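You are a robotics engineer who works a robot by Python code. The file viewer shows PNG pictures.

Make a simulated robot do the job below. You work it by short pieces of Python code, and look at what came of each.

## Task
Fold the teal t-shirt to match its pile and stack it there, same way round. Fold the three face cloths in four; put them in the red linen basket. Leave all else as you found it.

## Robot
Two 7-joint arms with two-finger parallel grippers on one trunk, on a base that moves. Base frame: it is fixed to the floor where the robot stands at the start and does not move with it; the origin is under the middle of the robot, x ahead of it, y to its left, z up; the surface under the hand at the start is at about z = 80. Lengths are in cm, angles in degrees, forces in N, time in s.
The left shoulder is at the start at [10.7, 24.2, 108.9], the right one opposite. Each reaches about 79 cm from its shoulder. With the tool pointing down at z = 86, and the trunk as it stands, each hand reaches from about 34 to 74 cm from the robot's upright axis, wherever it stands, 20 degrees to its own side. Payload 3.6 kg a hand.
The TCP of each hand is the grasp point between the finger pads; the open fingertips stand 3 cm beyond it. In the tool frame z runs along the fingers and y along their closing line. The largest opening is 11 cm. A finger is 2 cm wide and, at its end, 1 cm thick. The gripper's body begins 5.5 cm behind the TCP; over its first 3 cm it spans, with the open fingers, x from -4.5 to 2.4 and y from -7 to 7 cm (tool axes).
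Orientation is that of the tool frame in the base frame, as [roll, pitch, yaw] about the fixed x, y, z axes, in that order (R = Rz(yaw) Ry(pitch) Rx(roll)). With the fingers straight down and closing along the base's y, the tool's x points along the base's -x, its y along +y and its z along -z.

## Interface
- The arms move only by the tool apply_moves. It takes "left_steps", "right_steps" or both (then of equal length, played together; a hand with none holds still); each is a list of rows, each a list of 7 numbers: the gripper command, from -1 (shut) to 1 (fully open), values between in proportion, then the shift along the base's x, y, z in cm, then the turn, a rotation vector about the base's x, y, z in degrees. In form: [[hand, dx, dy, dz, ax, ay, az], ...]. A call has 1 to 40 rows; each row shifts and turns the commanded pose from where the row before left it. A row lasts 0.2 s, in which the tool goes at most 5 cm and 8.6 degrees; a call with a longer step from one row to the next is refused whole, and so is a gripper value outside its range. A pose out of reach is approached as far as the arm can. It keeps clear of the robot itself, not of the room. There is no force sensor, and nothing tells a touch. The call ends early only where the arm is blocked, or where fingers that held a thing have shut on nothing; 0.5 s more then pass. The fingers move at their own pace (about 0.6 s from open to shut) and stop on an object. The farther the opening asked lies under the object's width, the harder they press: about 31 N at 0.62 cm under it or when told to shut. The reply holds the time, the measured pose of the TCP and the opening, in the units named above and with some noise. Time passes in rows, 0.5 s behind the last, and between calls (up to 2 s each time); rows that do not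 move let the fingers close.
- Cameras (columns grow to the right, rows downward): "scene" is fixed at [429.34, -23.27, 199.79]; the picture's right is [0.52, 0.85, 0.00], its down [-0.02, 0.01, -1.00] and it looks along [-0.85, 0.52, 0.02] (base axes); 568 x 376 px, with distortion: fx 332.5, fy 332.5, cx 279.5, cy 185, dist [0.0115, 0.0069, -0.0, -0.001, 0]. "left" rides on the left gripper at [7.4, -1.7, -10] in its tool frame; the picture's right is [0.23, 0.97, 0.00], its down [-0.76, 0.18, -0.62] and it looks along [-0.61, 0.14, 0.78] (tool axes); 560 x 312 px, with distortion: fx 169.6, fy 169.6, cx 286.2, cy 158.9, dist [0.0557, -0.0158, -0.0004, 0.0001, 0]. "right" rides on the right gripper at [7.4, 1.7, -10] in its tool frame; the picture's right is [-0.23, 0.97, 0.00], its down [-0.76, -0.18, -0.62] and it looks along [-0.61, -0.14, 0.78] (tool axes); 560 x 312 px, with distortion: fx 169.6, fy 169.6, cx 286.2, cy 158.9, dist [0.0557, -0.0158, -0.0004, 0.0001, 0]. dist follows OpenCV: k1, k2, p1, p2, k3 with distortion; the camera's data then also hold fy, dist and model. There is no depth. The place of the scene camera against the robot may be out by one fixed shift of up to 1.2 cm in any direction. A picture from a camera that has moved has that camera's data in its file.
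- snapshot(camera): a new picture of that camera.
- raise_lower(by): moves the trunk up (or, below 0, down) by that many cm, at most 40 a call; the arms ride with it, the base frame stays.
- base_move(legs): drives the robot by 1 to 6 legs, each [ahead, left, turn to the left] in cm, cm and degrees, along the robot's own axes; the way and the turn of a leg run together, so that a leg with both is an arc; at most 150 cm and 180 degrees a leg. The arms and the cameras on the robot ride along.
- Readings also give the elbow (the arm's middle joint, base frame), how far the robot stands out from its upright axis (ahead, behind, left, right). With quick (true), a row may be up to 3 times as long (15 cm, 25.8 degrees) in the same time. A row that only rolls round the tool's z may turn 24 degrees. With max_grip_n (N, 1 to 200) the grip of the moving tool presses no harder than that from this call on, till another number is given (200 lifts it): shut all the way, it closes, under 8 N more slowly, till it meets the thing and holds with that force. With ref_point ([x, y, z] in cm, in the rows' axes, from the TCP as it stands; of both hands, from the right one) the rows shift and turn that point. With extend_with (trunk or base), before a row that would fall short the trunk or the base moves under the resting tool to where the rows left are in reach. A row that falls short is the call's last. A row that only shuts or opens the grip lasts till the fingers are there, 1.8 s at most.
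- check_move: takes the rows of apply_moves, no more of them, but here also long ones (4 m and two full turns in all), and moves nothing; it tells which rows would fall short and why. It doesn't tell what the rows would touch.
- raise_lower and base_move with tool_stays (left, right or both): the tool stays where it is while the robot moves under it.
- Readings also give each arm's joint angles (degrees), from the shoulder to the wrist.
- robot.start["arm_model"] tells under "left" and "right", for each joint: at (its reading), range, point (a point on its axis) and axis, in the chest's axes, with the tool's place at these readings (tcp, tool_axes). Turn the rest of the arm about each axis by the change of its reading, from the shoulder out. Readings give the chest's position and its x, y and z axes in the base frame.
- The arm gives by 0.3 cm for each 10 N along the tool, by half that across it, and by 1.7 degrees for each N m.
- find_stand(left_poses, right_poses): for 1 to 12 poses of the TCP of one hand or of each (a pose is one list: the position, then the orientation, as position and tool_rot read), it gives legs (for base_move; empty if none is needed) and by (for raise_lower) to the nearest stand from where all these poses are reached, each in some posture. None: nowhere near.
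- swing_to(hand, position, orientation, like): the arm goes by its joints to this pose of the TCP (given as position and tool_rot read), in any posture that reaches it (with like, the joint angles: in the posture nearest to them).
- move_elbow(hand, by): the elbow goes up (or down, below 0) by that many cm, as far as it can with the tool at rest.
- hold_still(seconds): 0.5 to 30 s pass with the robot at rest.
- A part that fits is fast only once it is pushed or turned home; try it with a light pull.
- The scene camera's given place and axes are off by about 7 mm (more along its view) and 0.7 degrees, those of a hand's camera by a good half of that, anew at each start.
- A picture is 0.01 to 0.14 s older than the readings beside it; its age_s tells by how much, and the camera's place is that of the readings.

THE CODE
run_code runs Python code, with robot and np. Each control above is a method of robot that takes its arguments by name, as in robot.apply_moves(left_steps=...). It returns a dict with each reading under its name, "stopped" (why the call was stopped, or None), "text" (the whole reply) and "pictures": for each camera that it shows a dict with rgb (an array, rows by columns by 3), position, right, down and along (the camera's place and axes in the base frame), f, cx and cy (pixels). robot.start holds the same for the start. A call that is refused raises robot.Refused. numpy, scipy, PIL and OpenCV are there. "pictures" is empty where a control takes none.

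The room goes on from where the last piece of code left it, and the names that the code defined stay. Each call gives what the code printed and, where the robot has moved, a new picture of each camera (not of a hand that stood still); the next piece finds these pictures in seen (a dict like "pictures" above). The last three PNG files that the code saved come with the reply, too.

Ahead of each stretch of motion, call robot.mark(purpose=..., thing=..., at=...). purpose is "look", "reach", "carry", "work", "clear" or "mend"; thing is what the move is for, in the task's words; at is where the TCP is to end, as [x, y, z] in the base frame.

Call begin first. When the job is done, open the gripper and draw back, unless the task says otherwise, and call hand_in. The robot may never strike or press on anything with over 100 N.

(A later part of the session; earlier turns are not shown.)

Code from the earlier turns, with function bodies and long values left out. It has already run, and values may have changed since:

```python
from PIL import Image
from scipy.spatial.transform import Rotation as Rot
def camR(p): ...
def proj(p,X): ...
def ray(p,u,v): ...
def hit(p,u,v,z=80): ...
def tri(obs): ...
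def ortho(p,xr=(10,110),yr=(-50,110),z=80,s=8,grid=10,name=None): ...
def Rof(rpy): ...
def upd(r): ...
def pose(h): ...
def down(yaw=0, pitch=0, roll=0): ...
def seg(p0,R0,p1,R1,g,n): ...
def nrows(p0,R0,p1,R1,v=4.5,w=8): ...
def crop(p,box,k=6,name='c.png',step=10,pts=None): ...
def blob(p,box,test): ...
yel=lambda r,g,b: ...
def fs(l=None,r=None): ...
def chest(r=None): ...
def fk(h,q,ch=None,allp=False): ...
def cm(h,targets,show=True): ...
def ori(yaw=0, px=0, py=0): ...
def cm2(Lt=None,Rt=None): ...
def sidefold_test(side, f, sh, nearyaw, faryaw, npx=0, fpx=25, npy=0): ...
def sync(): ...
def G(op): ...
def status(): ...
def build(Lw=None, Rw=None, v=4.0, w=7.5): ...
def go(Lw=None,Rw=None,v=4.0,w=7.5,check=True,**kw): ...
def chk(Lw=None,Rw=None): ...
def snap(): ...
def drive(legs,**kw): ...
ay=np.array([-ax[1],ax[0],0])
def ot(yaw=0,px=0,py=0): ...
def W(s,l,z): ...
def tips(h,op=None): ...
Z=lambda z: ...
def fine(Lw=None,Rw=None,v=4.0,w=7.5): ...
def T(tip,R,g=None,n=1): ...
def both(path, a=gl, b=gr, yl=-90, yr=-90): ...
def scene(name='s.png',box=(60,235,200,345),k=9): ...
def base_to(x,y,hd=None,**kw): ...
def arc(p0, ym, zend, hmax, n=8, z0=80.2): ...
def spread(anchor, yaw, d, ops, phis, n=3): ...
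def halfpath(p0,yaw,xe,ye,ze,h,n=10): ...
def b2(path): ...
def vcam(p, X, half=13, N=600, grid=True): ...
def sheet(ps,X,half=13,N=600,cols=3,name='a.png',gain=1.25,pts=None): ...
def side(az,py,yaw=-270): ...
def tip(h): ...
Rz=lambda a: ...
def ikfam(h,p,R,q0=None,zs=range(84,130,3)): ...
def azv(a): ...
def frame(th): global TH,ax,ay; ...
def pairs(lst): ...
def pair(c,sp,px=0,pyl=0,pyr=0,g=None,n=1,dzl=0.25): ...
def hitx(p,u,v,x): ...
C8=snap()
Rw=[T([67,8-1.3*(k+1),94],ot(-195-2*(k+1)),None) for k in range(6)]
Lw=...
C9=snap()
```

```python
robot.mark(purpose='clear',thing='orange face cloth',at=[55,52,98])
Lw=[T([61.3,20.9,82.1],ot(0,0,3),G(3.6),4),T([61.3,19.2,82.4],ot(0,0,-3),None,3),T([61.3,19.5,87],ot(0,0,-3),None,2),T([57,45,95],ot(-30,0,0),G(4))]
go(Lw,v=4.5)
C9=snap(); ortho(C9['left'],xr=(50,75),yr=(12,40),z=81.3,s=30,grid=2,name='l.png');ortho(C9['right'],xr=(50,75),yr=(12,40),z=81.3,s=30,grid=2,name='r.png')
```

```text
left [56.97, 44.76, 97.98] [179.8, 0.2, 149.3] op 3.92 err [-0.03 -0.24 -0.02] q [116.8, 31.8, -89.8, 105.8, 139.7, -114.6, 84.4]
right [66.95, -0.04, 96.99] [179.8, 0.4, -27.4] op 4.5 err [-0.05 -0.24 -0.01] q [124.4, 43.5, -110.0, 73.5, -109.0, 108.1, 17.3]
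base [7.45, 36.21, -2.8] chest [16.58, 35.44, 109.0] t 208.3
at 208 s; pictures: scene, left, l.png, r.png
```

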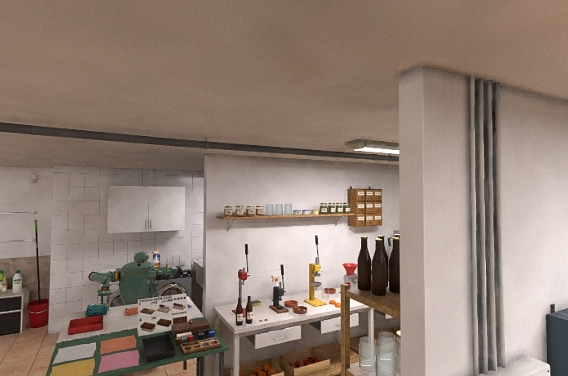

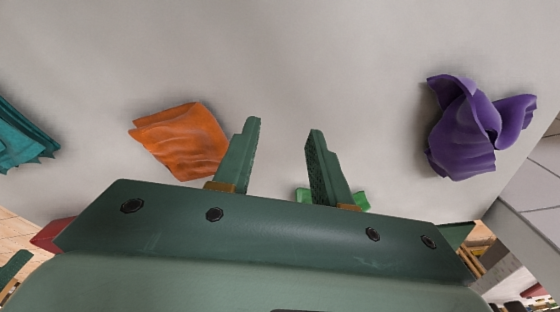

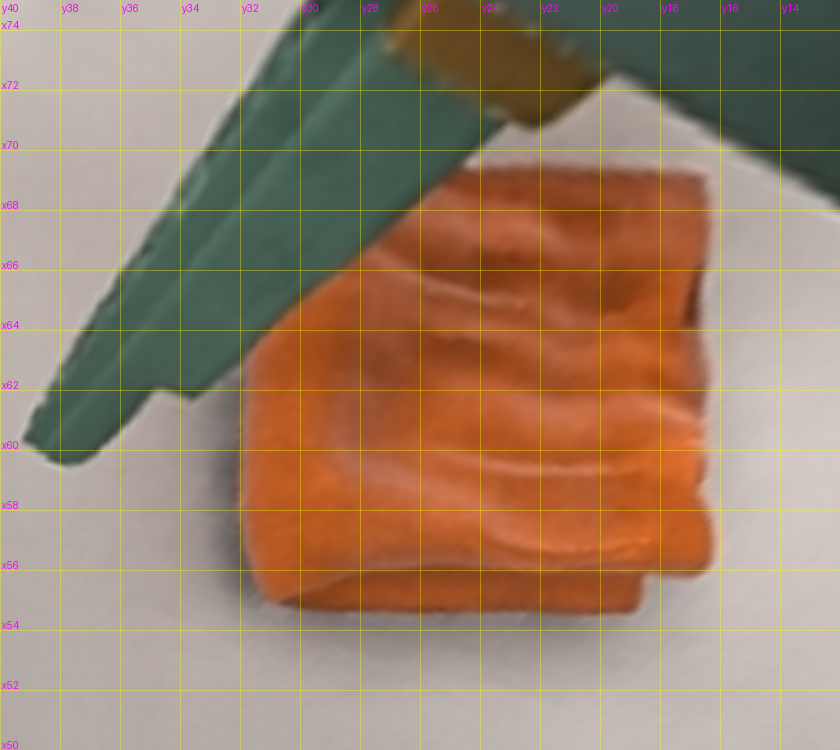

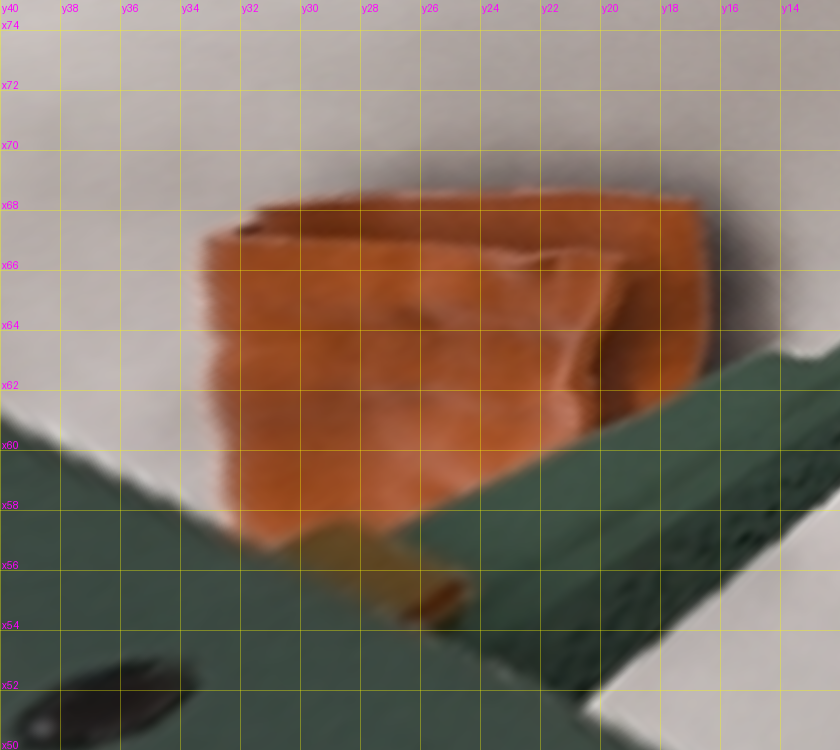

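```python
Q0=snap()
ortho(Q0['left'],xr=(40,110),yr=(-10,90),z=80.5,s=10,name='a.png')
ortho(Q0['right'],xr=(40,110),yr=(-40,60),z=80.5,s=10,name='b.png')
I=Image.new('RGB',(1120,1248));
I.paste(Image.fromarray(Q0['left']['rgb']).resize((1120,624),Image.BICUBIC),(0,0)); I.paste(Image.fromarray(Q0['right']['rgb']).resize((1120,624),Image.BICUBIC),(0,624)); I.save('c.png')
for k in Q0: print(k,Q0[k]['position'])
```

```text
left [ 49.64  47.12 107.98]
right [ 72.73  -5.   106.89]
at 208 s; pictures: a.png, b.png, c.png
```

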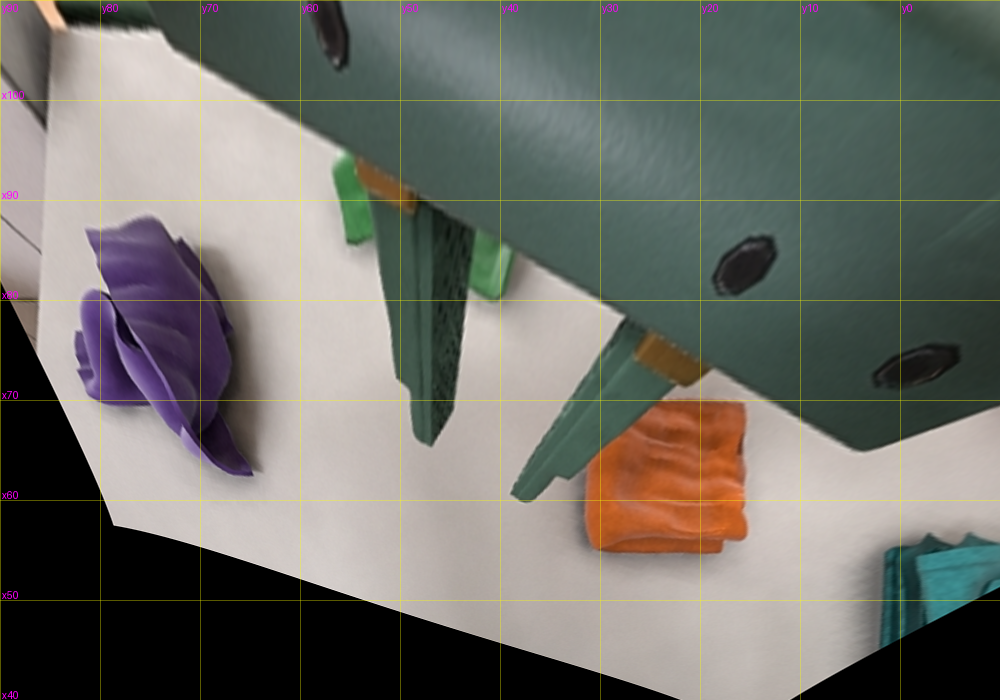

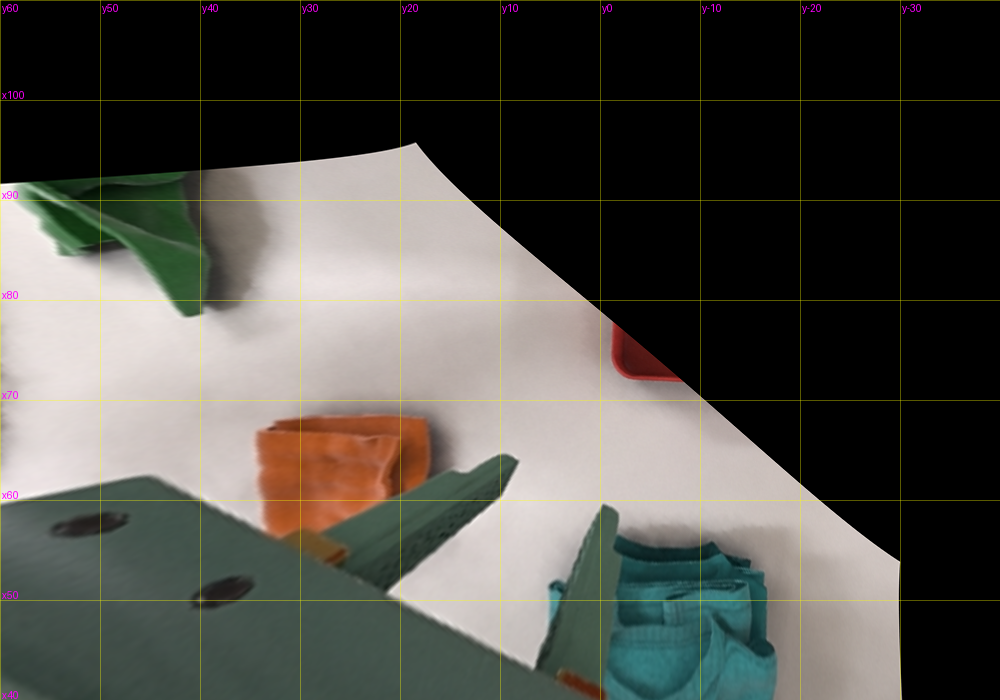

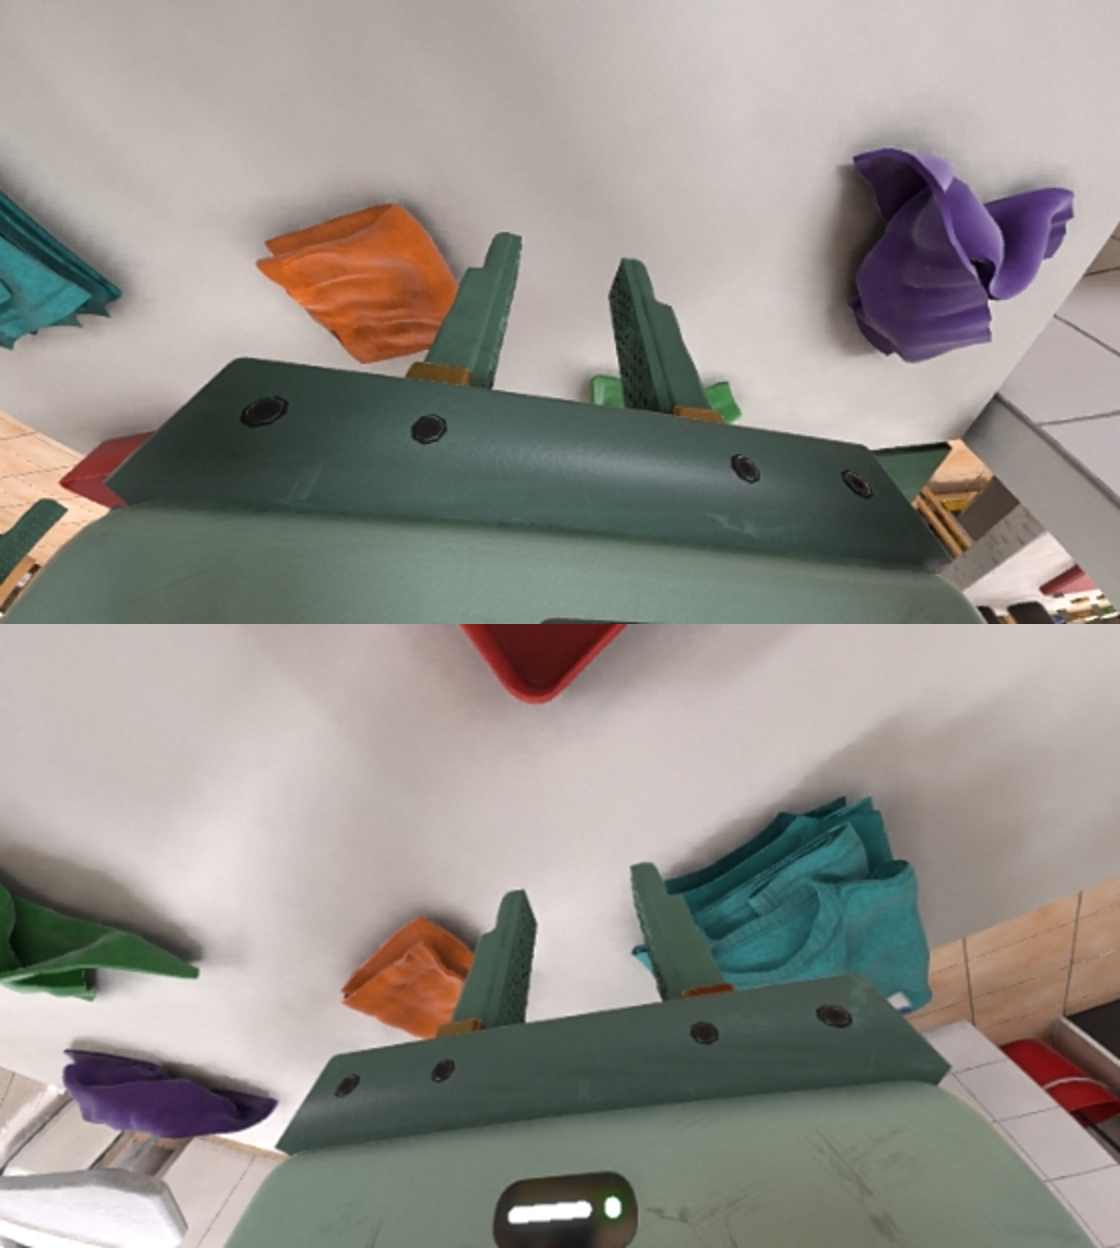

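```python
def allpics():
    out={}
    for k,v in list(globals().items()):
        if k in('S','seen','V') or k.startswith('_'): continue
        if isinstance(v,dict):
            if 'rgb' in v and 'dist' in v and v['rgb'].shape[1]==560: out[k]=v
            else:
                for kk,vv in v.items():
                    if isinstance(vv,dict) and 'rgb' in vv and vv['rgb'].shape[1]==560: out[f'{k}.{kk}']=vv
    return out
AP=allpics()
res=[]
for k,p in AP.items():
    im=p['rgb'].astype(int)
    X=np.array([[x,y,84] for x in np.arange(74,94,1.) for y in np.arange(-27,-3,1.)])
    u,v=proj(p,X); ok=(u>0)&(u<559)&(v>0)&(v<311)
    if ok.sum()==0: continue
    c=im[v[ok].astype(int),u[ok].astype(int)]
    red=((c[:,0]>1.8*c[:,1])&(c[:,0]>1.8*c[:,2])).sum()/len(X)
    if red>0.3: res.append((red,k,np.round(p['position'])))
for r in sorted(res,key=lambda r:-r[0]): print(r)
```

```text
(np.float64(1.0), 'P16.right', array([ 45., -23., 116.]))
(np.float64(0.9666666666666667), 'P1.left', array([ 37.,  46., 127.]))
(np.float64(0.9666666666666667), 'L1', array([ 37.,  46., 127.]))
(np.float64(0.9229166666666667), 'P14.left', array([31.,  7., 98.]))
(np.float64(0.8395833333333333), 'C3.left', array([ 49.,  52., 129.]))
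(np.float64(0.74375), 'P1.right', array([ 37.,  10., 128.]))
(np.float64(0.74375), 'R1', array([ 37.,  10., 128.]))
(np.float64(0.49166666666666664), 'P14.right', array([ 30., -19.,  97.]))
(np.float64(0.48541666666666666), 'P15.right', array([ 44., -23., 113.]))
(np.float64(0.425), 'C5.right', array([ 37.,  20., 124.]))
(np.float64(0.39375), 'P15.left', array([ 39.,  13., 113.]))
(np.float64(0.37083333333333335), 'p', array([ 25.,  33., 110.]))
(np.float64(0.37083333333333335), 'P.left', array([ 25.,  33., 110.]))
(np.float64(0.37083333333333335), 'P0.left', array([ 25.,  33., 110.]))
(np.float64(0.37083333333333335), 'L0', array([ 25.,  33., 110.]))
at 208 s; pictures: none, as the robot has not moved
```

```python
V=sheet([AP[k] for k in ['P16.right','L1','R1','C3.left','P14.left','P15.right']],[83,-15,84],half=19,gain=1.3)
```

```text
at 208 s; pictures: a.png
```

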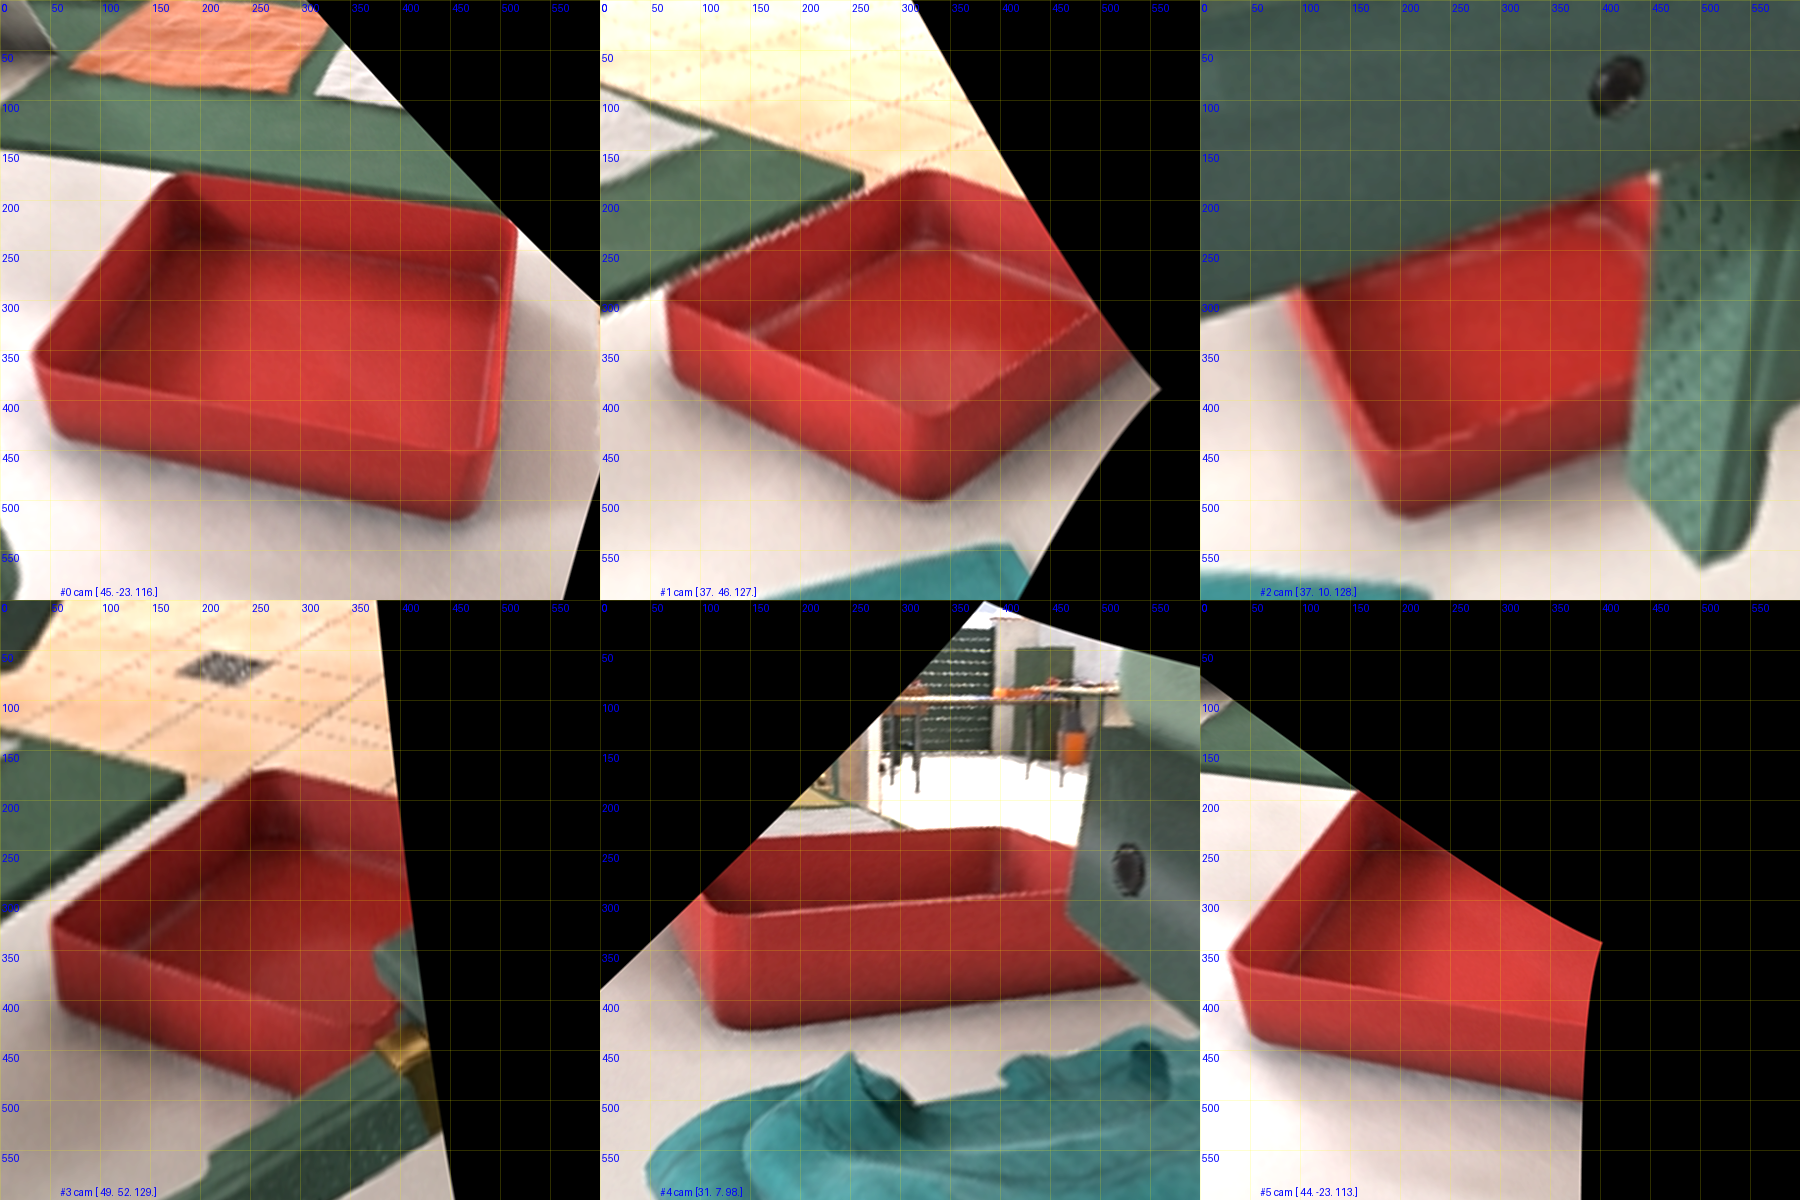

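```python
print('near-left top',tri([(V[0],38,360),(V[1],325,416),(V[2],200,451),(V[4],128,313)]))
print('near-left bottom',tri([(V[0],60,436),(V[1],325,501),(V[2],203,518),(V[4],135,428)]))
print('far-left top',tri([(V[0],172,176),(V[1],67,297),(V[3],52,320)]))
print('far-right top',tri([(V[0],510,218),(V[1],325,169),(V[3],265,169)]))
for z in(86,86.5):
    print(z,[hit(V[0],u,v,z).round(1) for u,v in[(38,360),(172,176),(510,218),(480,448)]])
print([hit(V[0],u,v,80).round(1) for u,v in[(60,436),(470,517)]])
print([hit(V[1],u,v,80.4).round(1) for u,v in[(325,243),(150,337),(490,305)]])
ortho(AP['P16.right'],xr=(60,110),yr=(-40,10),z=86.3,s=14,grid=5,name='a.png')
ortho(Q0['right'],xr=(60,110),yr=(-40,10),z=86.3,s=14,grid=5,name='b.png')
```

```text
near-left top (array([72.27, -2.65, 86.55]), [0.37, 0.36, 0.73, 1.0])
near-left bottom (array([72.32, -2.73, 80.8 ]), [0.58, 0.25, 0.6, 0.97])
far-left top (array([92.72, -3.4 , 86.09]), [0.18, 0.65, 0.66])
far-right top (array([ 91.35, -27.6 ,  86.33]), [0.23, 0.98, 0.86])
86 [array([72.5, -2.7, 86. ]), array([92.6, -3.3, 86. ]), array([ 92.2, -27.6,  86. ]), array([ 71.5, -26.4,  86. ])]
86.5 [array([72.1, -3.1, 86.5]), array([91.8, -3.6, 86.5]), array([ 91.5, -27.5,  86.5]), array([ 71. , -26.4,  86.5])]
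[array([72.4, -2.8, 80. ]), array([ 71.8, -26.8,  80. ])]
[array([ 90.6, -28.3,  80.4]), array([ 91.8, -10.3,  80.4]), array([ 76. , -27.4,  80.4])]
at 208 s; pictures: a.png, b.png
```

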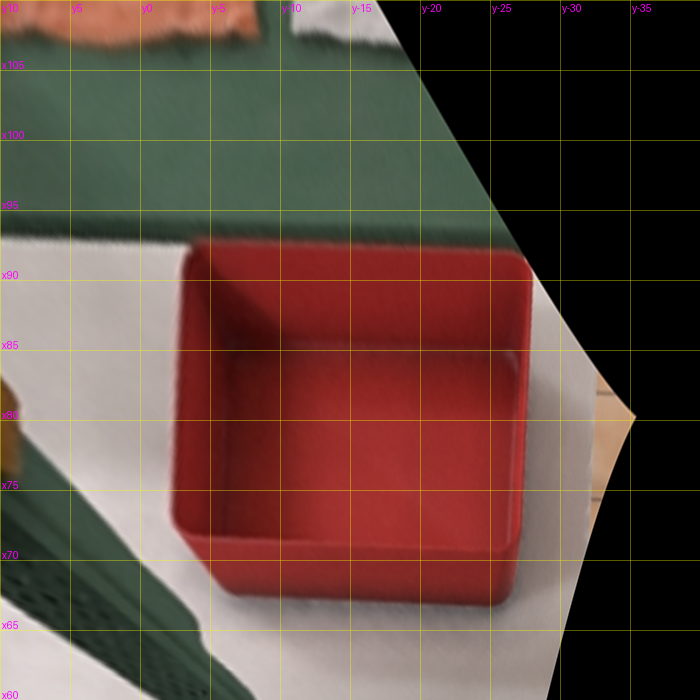

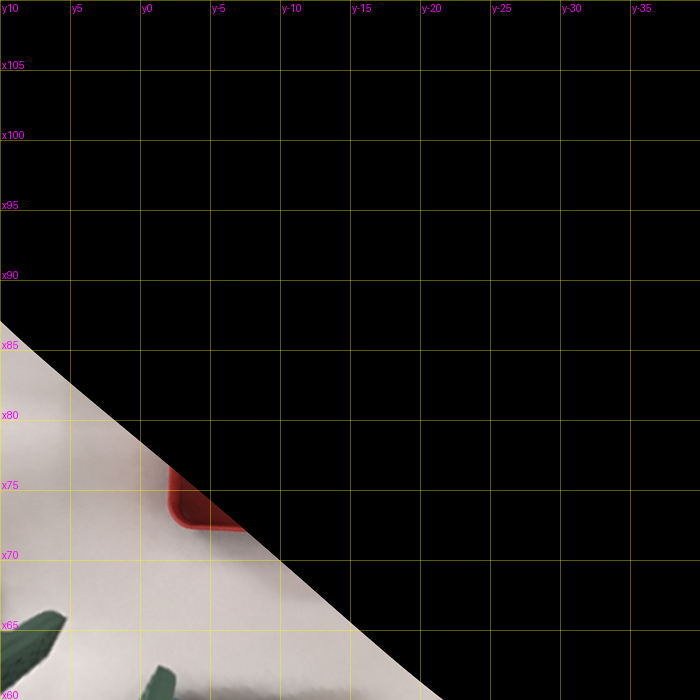

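```python
def pr(R): return [float(a) for a in R.as_euler('xyz',degrees=True)]
def ps(w): return [float(a) for a in w[0]]+pr(w[1])
print(robot.find_stand(right_poses=[ps(T([81.5,-10,81.5],ot(-182,10,0))),ps(T([81,-23,95],ot(-182,15,0))),ps(T([80,-20,102],ot(-182,20,0)))])['text'])
Lw=[T([58,54,96],ot(-15,0,0)),T([61,63,95],ot(0,0,0))]
Rw=[T([65,14,93],ot(-194,0,-8)),T([62,31.5,87.5],ot(-180,0,-18),G(5))]
print(fine(Lw,Rw))
robot.mark(purpose='reach',thing='folded orange face cloth',at=[62,31.5,83.5])
go(Lw,Rw)
Q1=snap()
V=sheet([Q1['right'],Q0['left'],Q0['right']],[62,27,81],half=12,pts=tips('right'))
I=Image.new('RGB',(1120,1248));
I.paste(Image.fromarray(Q1['left']['rgb']).resize((1120,624),Image.BICUBIC),(0,0)); I.paste(Image.fromarray(Q1['right']['rgb']).resize((1120,624),Image.BICUBIC),(0,624)); I.save('c.png')
ortho(Q1['right'],xr=(48,78),yr=(10,42),z=81,s=25,grid=2,name='b.png')
```

```text
legs: [[7.5, -22.5, 0.0], [0.0, 0.0, 15.0]]
by: 0.0
every row is in reach
left [60.98, 62.95, 97.95] [179.9, -0.1, 179.4] op 3.92 err [-0.02 -0.05 -0.05] q [119.4, 55.6, -94.3, 102.1, 140.0, -118.7, 89.0]
right [61.92, 32.24, 90.37] [162.0, -0.1, -0.8] op 5.08 err [-0.09 -0.19  0.02] q [118.3, -1.9, -110.6, 71.8, -113.3, 111.9, 30.9]
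base [7.45, 36.22, -2.8] chest [16.62, 35.59, 108.92] t 210.9
at 211 s; pictures: scene, right, left, a.png, c.png, b.png
```

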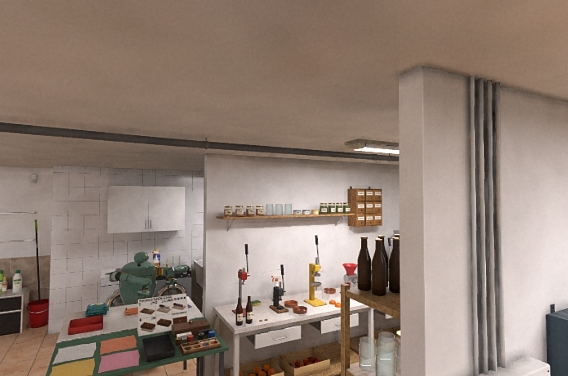

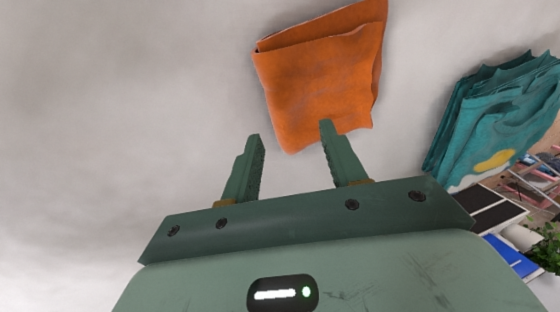

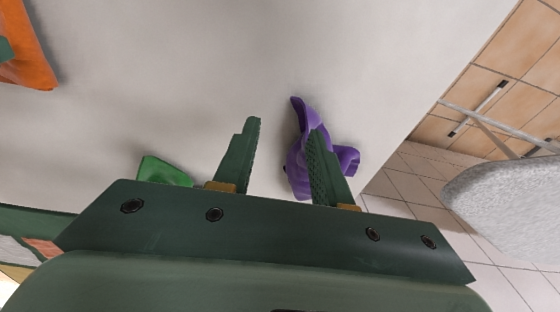

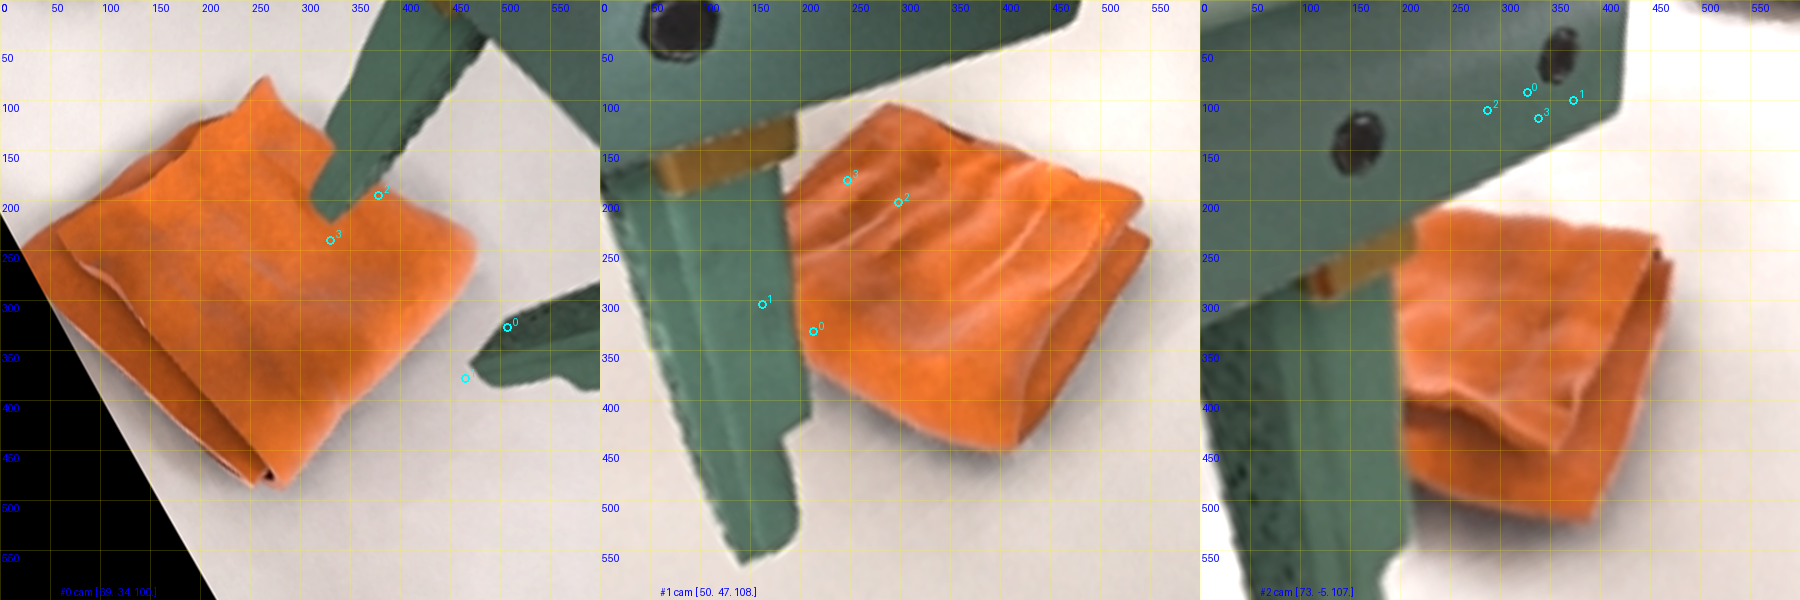

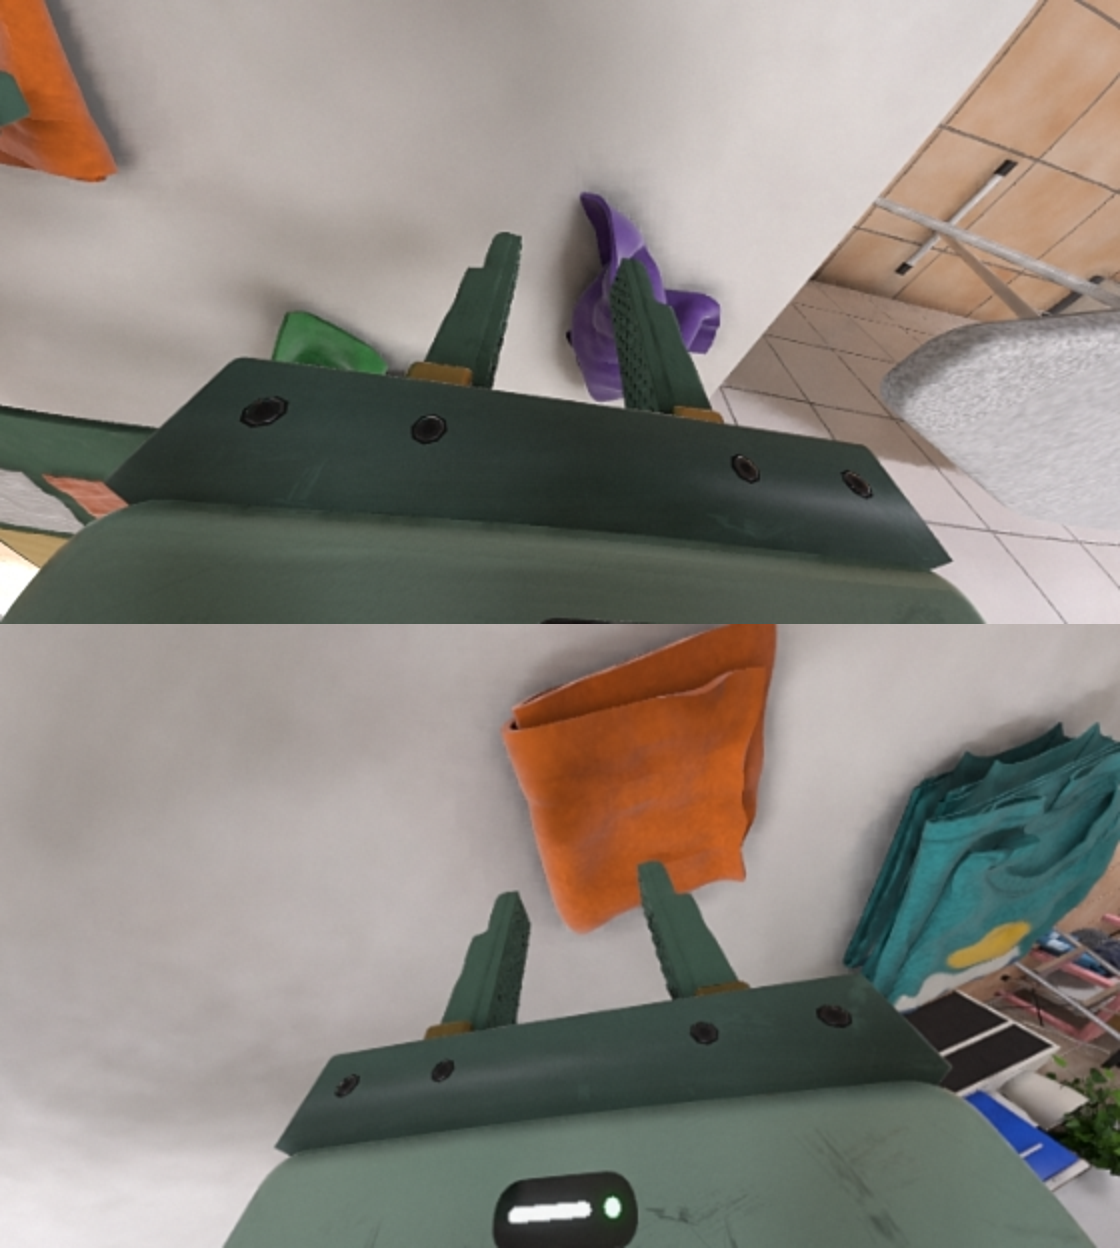

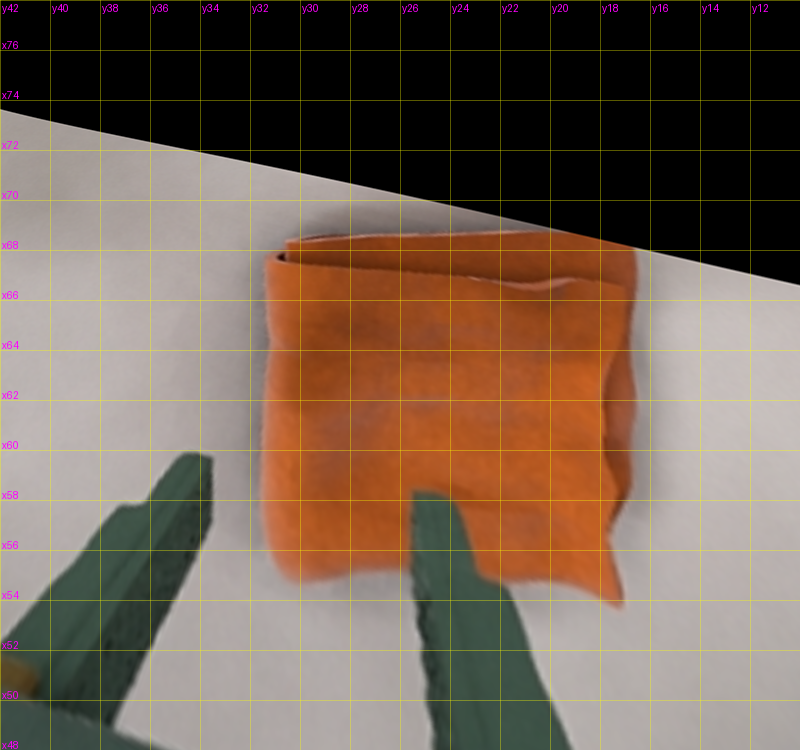

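```python
def edge_pinch(edge,d,yaw,zt,zin,op0=4.6,gap=1.0,tilt=18,stop=1.0,n=10):
    # edge: point on the edge; d: unit direction from the edge into the cloth
    d=np.array([d[0],d[1],0.]); R=Rot.from_rotvec(np.cross(d,[0,0,1.])*np.radians(tilt))*ot(yaw)
    c,s=np.cos(np.radians(tilt)),np.sin(np.radians(tilt))
    inner=np.array([edge[0],edge[1],0.])+d*(op0*c-gap); out=[]
    for op in np.linspace(op0,0,n+1):
        o=max(op,stop); zi=max(zin,zt+s*1.0+o*s)
        out.append(T(inner+Z(zi)-(d*c+Z(s))*o/2,R,G(op),1))
    return out,R,inner
W,Rp,inner=edge_pinch([61.6,31.5],-ay,-180,79.85,80.85)
print((Rp*ot(-180,0,-18).inv()).magnitude(),[ (w[0]+w[1].apply([0,0,3])).round(2) for w in (W[0],W[-1])])
robot.mark(purpose='reach',thing='folded orange face cloth',at=[float(a) for a in W[-1][0]])
go(None,[(W[0][0],W[0][1],W[0][2],4)]+W[1:]+[(W[-1][0],W[-1][1],-1,2)])
Q2=snap()
Image.fromarray(Q2['right']['rgb']).resize((1120,624),Image.BICUBIC).save('c.png')
```

```text
5.551199826420508e-17 [array([61.59, 30.31, 80.87]), array([61.57, 28.6 , 80.7 ])]
left [60.94, 62.92, 97.99] [179.8, 0.0, 179.3] op 3.92 err [-0.06 -0.08 -0.01] q [119.4, 55.6, -94.3, 102.2, 140.0, -118.7, 89.0]
right [61.49, 29.38, 83.87] [161.8, -0.1, -0.8] op 1.19 err [-0.09 -0.15  0.32] q [111.6, 2.4, -113.1, 76.5, -116.8, 105.0, 36.6]
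base [7.45, 36.22, -2.8] chest [16.57, 35.58, 108.92] t 214.2
at 214 s; pictures: scene, right, c.png
```

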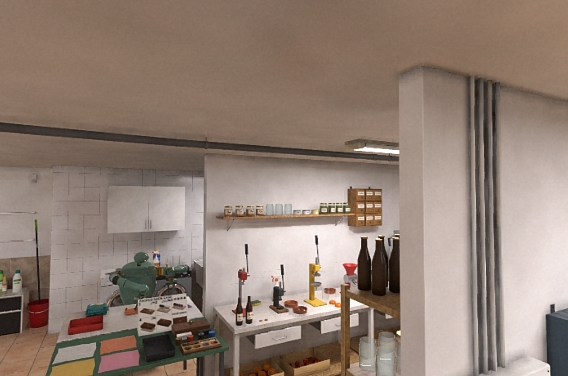

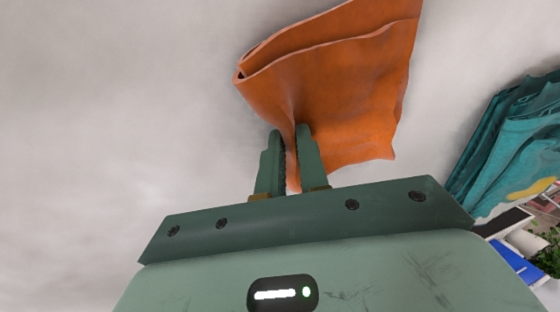

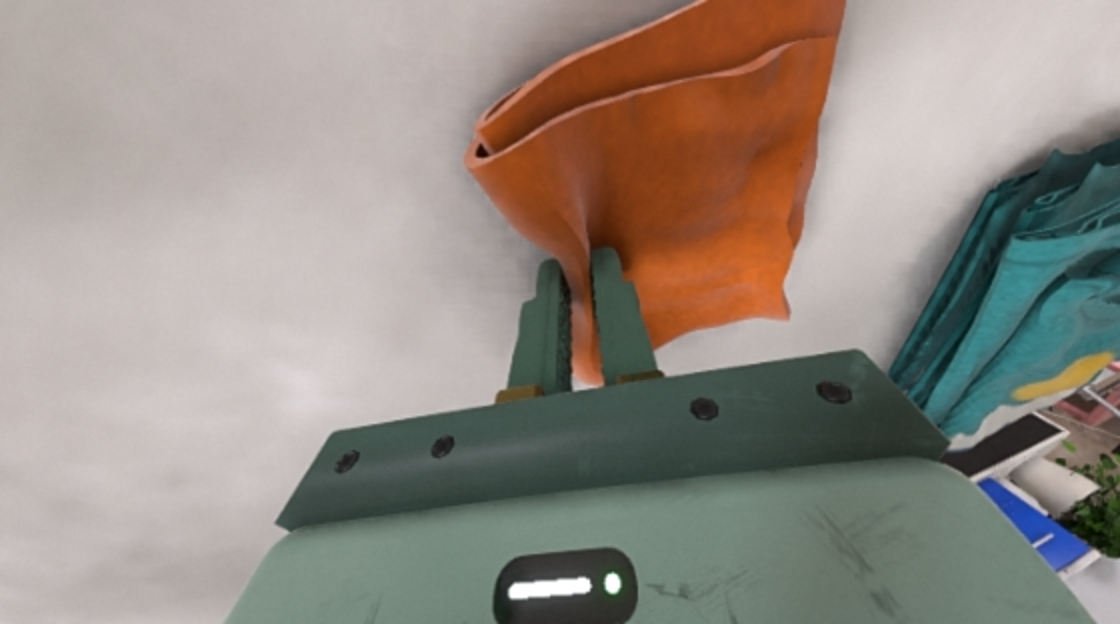

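```python
robot.mark(purpose='carry',thing='folded orange face cloth',at=[81.5,-10,84.5])
go(None,[T([61.6,27.5,85],Rp,-1),T([61.6,24,92],ot(-180,0,-15)),T([63,20,101.5],ot(-181,8,-10))],v=3.5)
Q3=snap()
base_to(10.5,8,-1)
status()
Q4=snap()
V=sheet([Q3['left'],Q3['right'],Q4['right']],[63,19,94],half=12)
Image.fromarray(Q4['right']['rgb']).resize((1120,624),Image.BICUBIC).save('c.png')
```

```text
left [60.98, 62.9, 97.97] [179.8, 0.0, 179.3] op 3.92 err [-0.02 -0.1  -0.03] q [119.4, 55.6, -94.3, 102.2, 140.1, -118.7, 89.0]
right [62.52, 20.25, 104.47] [170.0, -7.8, -0.2] op 0.9 err [-0.07 -0.27  0.04] q [135.4, 23.3, -106.7, 89.7, -110.2, 112.1, 23.0]
base [7.45, 36.22, -2.8] chest [16.62, 35.55, 108.91] t 216.5
left [63.5, 36.78, 97.94] [179.9, 0.0, -178.6] op 3.92 err [0. 0. 0.] q [119.4, 55.6, -94.3, 102.2, 140.0, -118.7, 89.0]
right [66.6, -5.76, 104.42] [170.0, -7.8, 1.9] op 0.9 err [0. 0. 0.] q [135.3, 23.3, -106.7, 89.7, -110.2, 112.1, 23.1]
base [11.35, 8.18, -0.8] chest [20.16, 7.84, 108.92] t 218.6
left [63.5, 36.78, 97.94] [179.9, 0.0, -178.6] op 3.92 err [0. 0. 0.] q [119.4, 55.6, -94.3, 102.2, 140.0, -118.7, 89.0]
right [66.6, -5.76, 104.42] [170.0, -7.8, 1.9] op 0.9 err [0. 0. 0.] q [135.3, 23.3, -106.7, 89.7, -110.2, 112.1, 23.1]
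base [11.35, 8.18, -0.8] chest [20.16, 7.84, 108.92] t 218.6
at 219 s; pictures: scene, right, left, a.png, c.png
```

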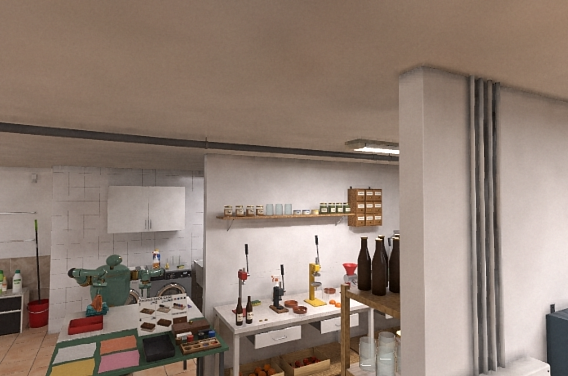

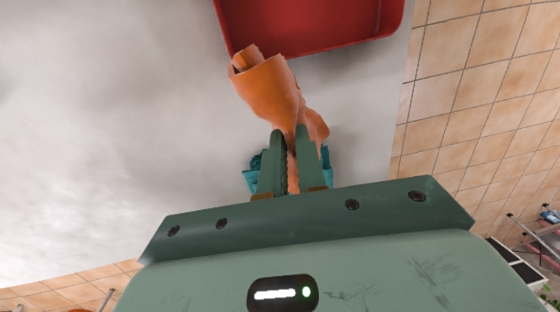

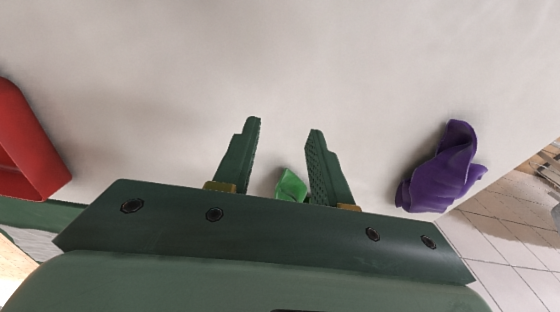

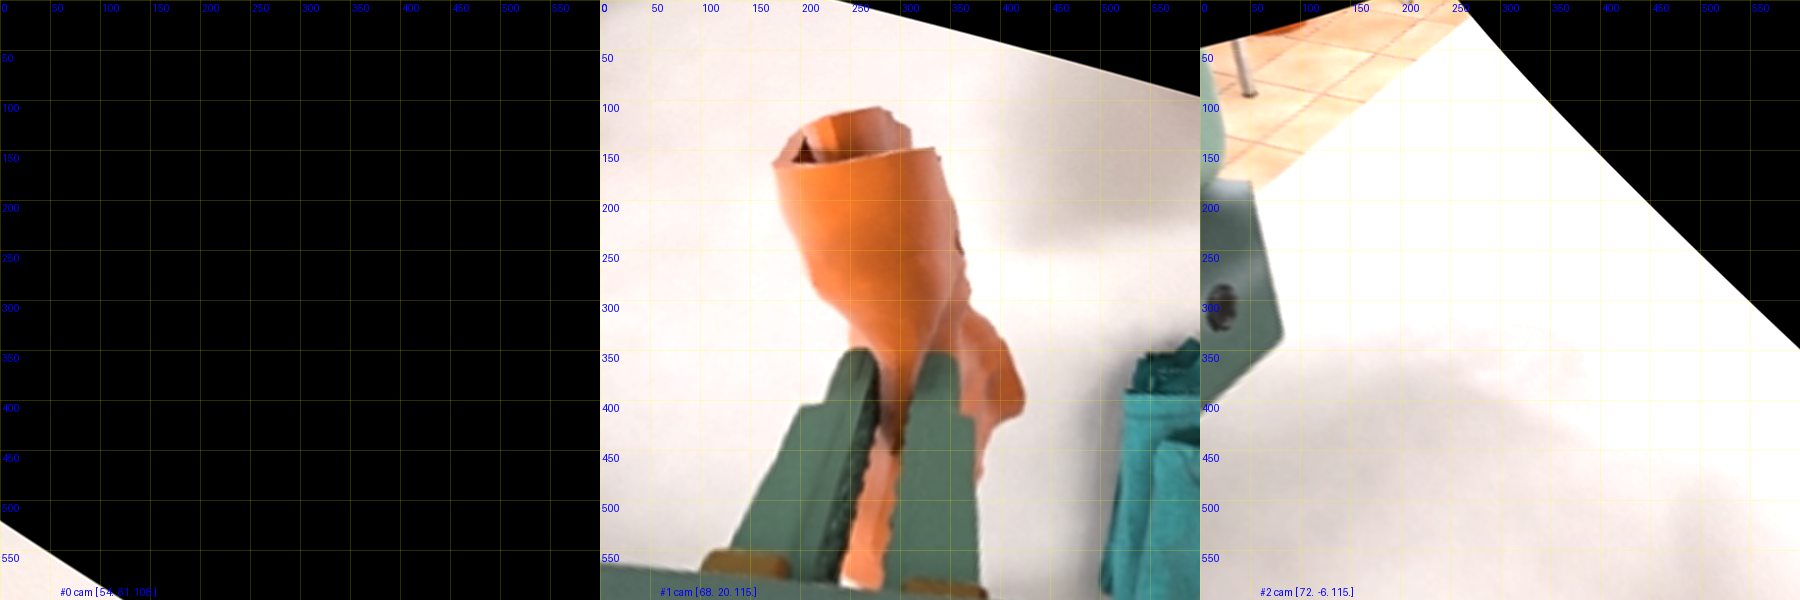

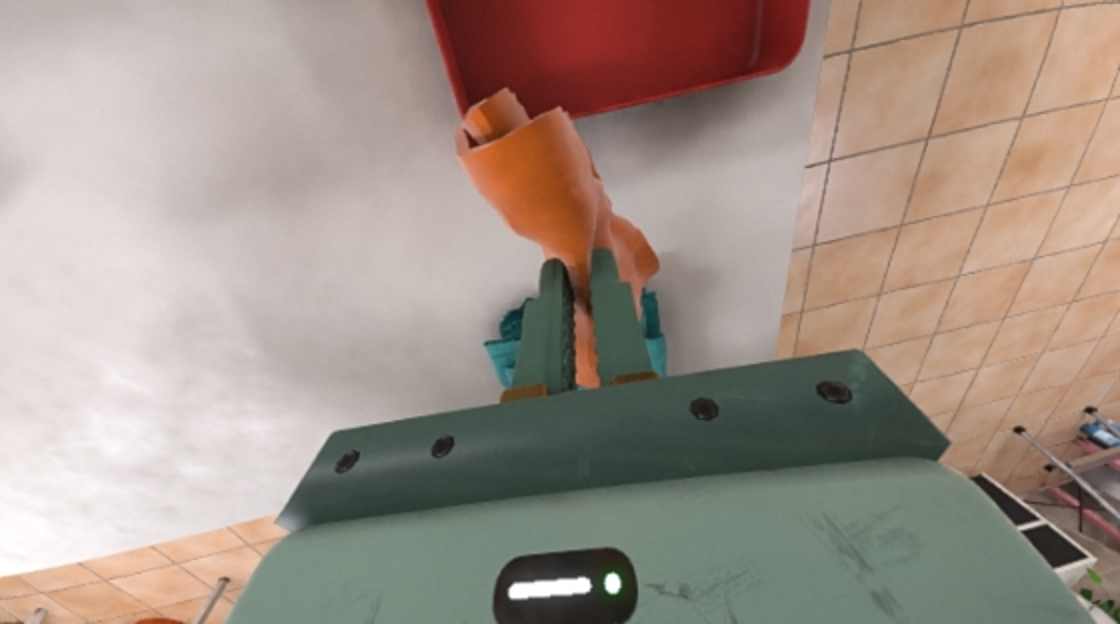

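```python
ortho(Q4['right'],xr=(60,100),yr=(-40,10),z=86.3,s=14,grid=5,name='b.png')
scene('s.png',(55,275,135,345),12)
frame(-2)
def laypath(x,ye,ys,zf,px,L=11.8):
    return [T([x-3,ys+3,zf+L+8],ot(-180,px+8,-8)),T([x,ys,zf+L+2.5],ot(-180,px+3,-8)),T([x,ys+1.5,zf+L-1],ot(-180,px+2,-10)),T([x,(ys+ye)/2+0.5,zf+L/2+0.3],ot(-180,px,-12)),T([x,ye,zf+1.3],ot(-180,px,-12))]
for px in(0,5,10,15):
    print(px,fine(None,laypath(81.5,-10.5,-22,80.3,px),v=3))
```

```text
0 right hand would fall short: row 16, 17 (row 16: the arm is stretched; short by 1.2 cm and 0.0 degrees; the last pose is in reach with the trunk moved by -15.0 cm; with extend_with the robot looks for a place from which the rows are in reach)
5 every row is in reach
10 every row is in reach
15 every row is in reach
at 221 s; pictures: scene, b.png, s.png
```

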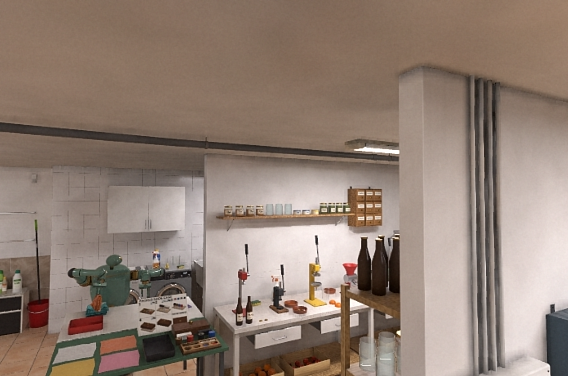

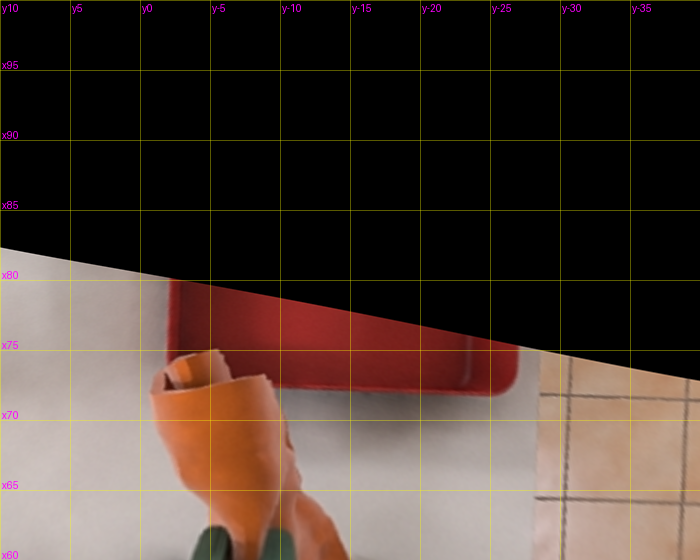

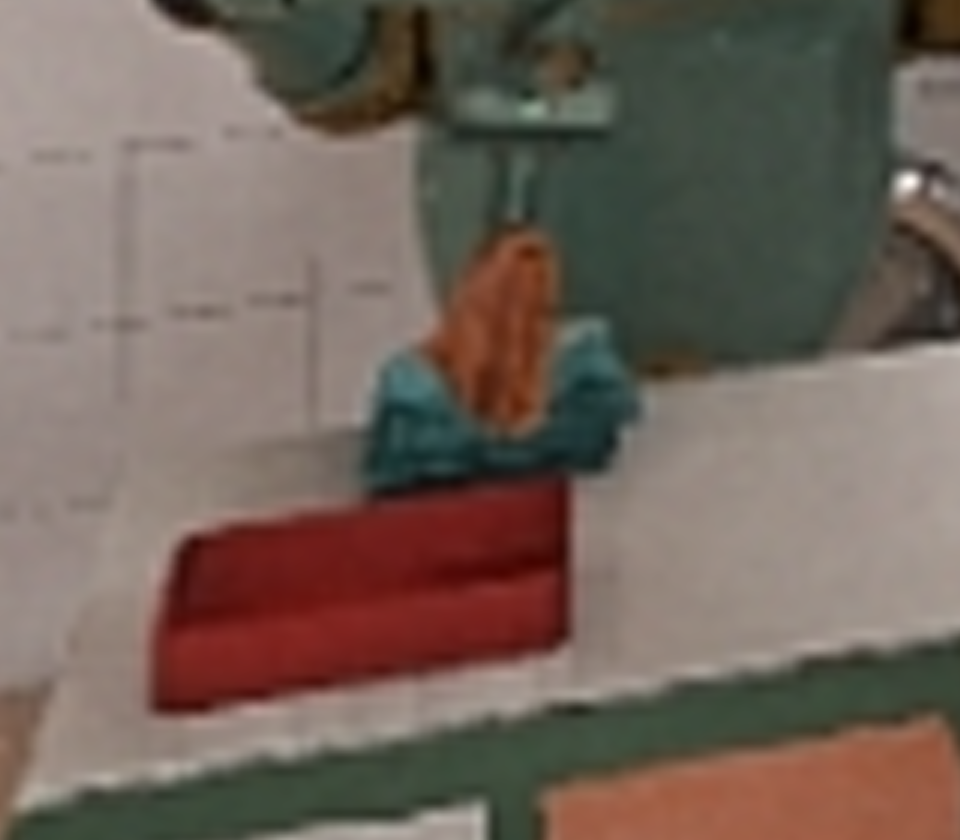

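```python
W=laypath(81.7,-10.0,-20.5,80.3,7,L=11.5)
print(fine(None,W,v=3))
go(None,W[:2],v=3)
Q5=snap()
go(None,W[2:],v=2)
Q6=snap()
I=Image.new('RGB',(1120,1248));
I.paste(Image.fromarray(Q5['right']['rgb']).resize((1120,624),Image.BICUBIC),(0,0)); I.paste(Image.fromarray(Q6['right']['rgb']).resize((1120,624),Image.BICUBIC),(0,624)); I.save('c.png')
ortho(Q6['right'],xr=(66,98),yr=(-32,2),z=81.3,s=22,grid=2,name='b.png')
```

```text
every row is in reach
left [63.5, 36.69, 97.98] [179.8, 0.0, -178.6] op 3.92 err [ 0.   -0.09  0.04] q [119.4, 55.6, -94.3, 102.2, 140.0, -118.7, 89.1]
right [81.12, -20.18, 97.19] [172.0, -10.0, -0.3] op 0.9 err [-0.07 -0.11 -0.04] q [120.7, 23.5, -111.7, 51.4, -110.9, 98.9, -4.3]
base [11.36, 8.17, -0.8] chest [20.16, 7.76, 108.93] t 223.7
left [63.43, 36.66, 97.99] [179.8, 0.0, -178.6] op 3.92 err [-0.07 -0.12  0.05] q [119.3, 55.6, -94.3, 102.1, 140.0, -118.6, 89.0]
right [81.38, -9.53, 85.03] [167.2, -7.3, -0.5] op 0.97 err [ 0.02 -0.16  0.52] q [106.4, 5.0, -113.0, 37.8, -113.6, 93.9, 5.7]
base [11.35, 8.17, -0.9] chest [20.04, 7.75, 108.96] t 226.2
at 226 s; pictures: scene, right, c.png, b.png
```

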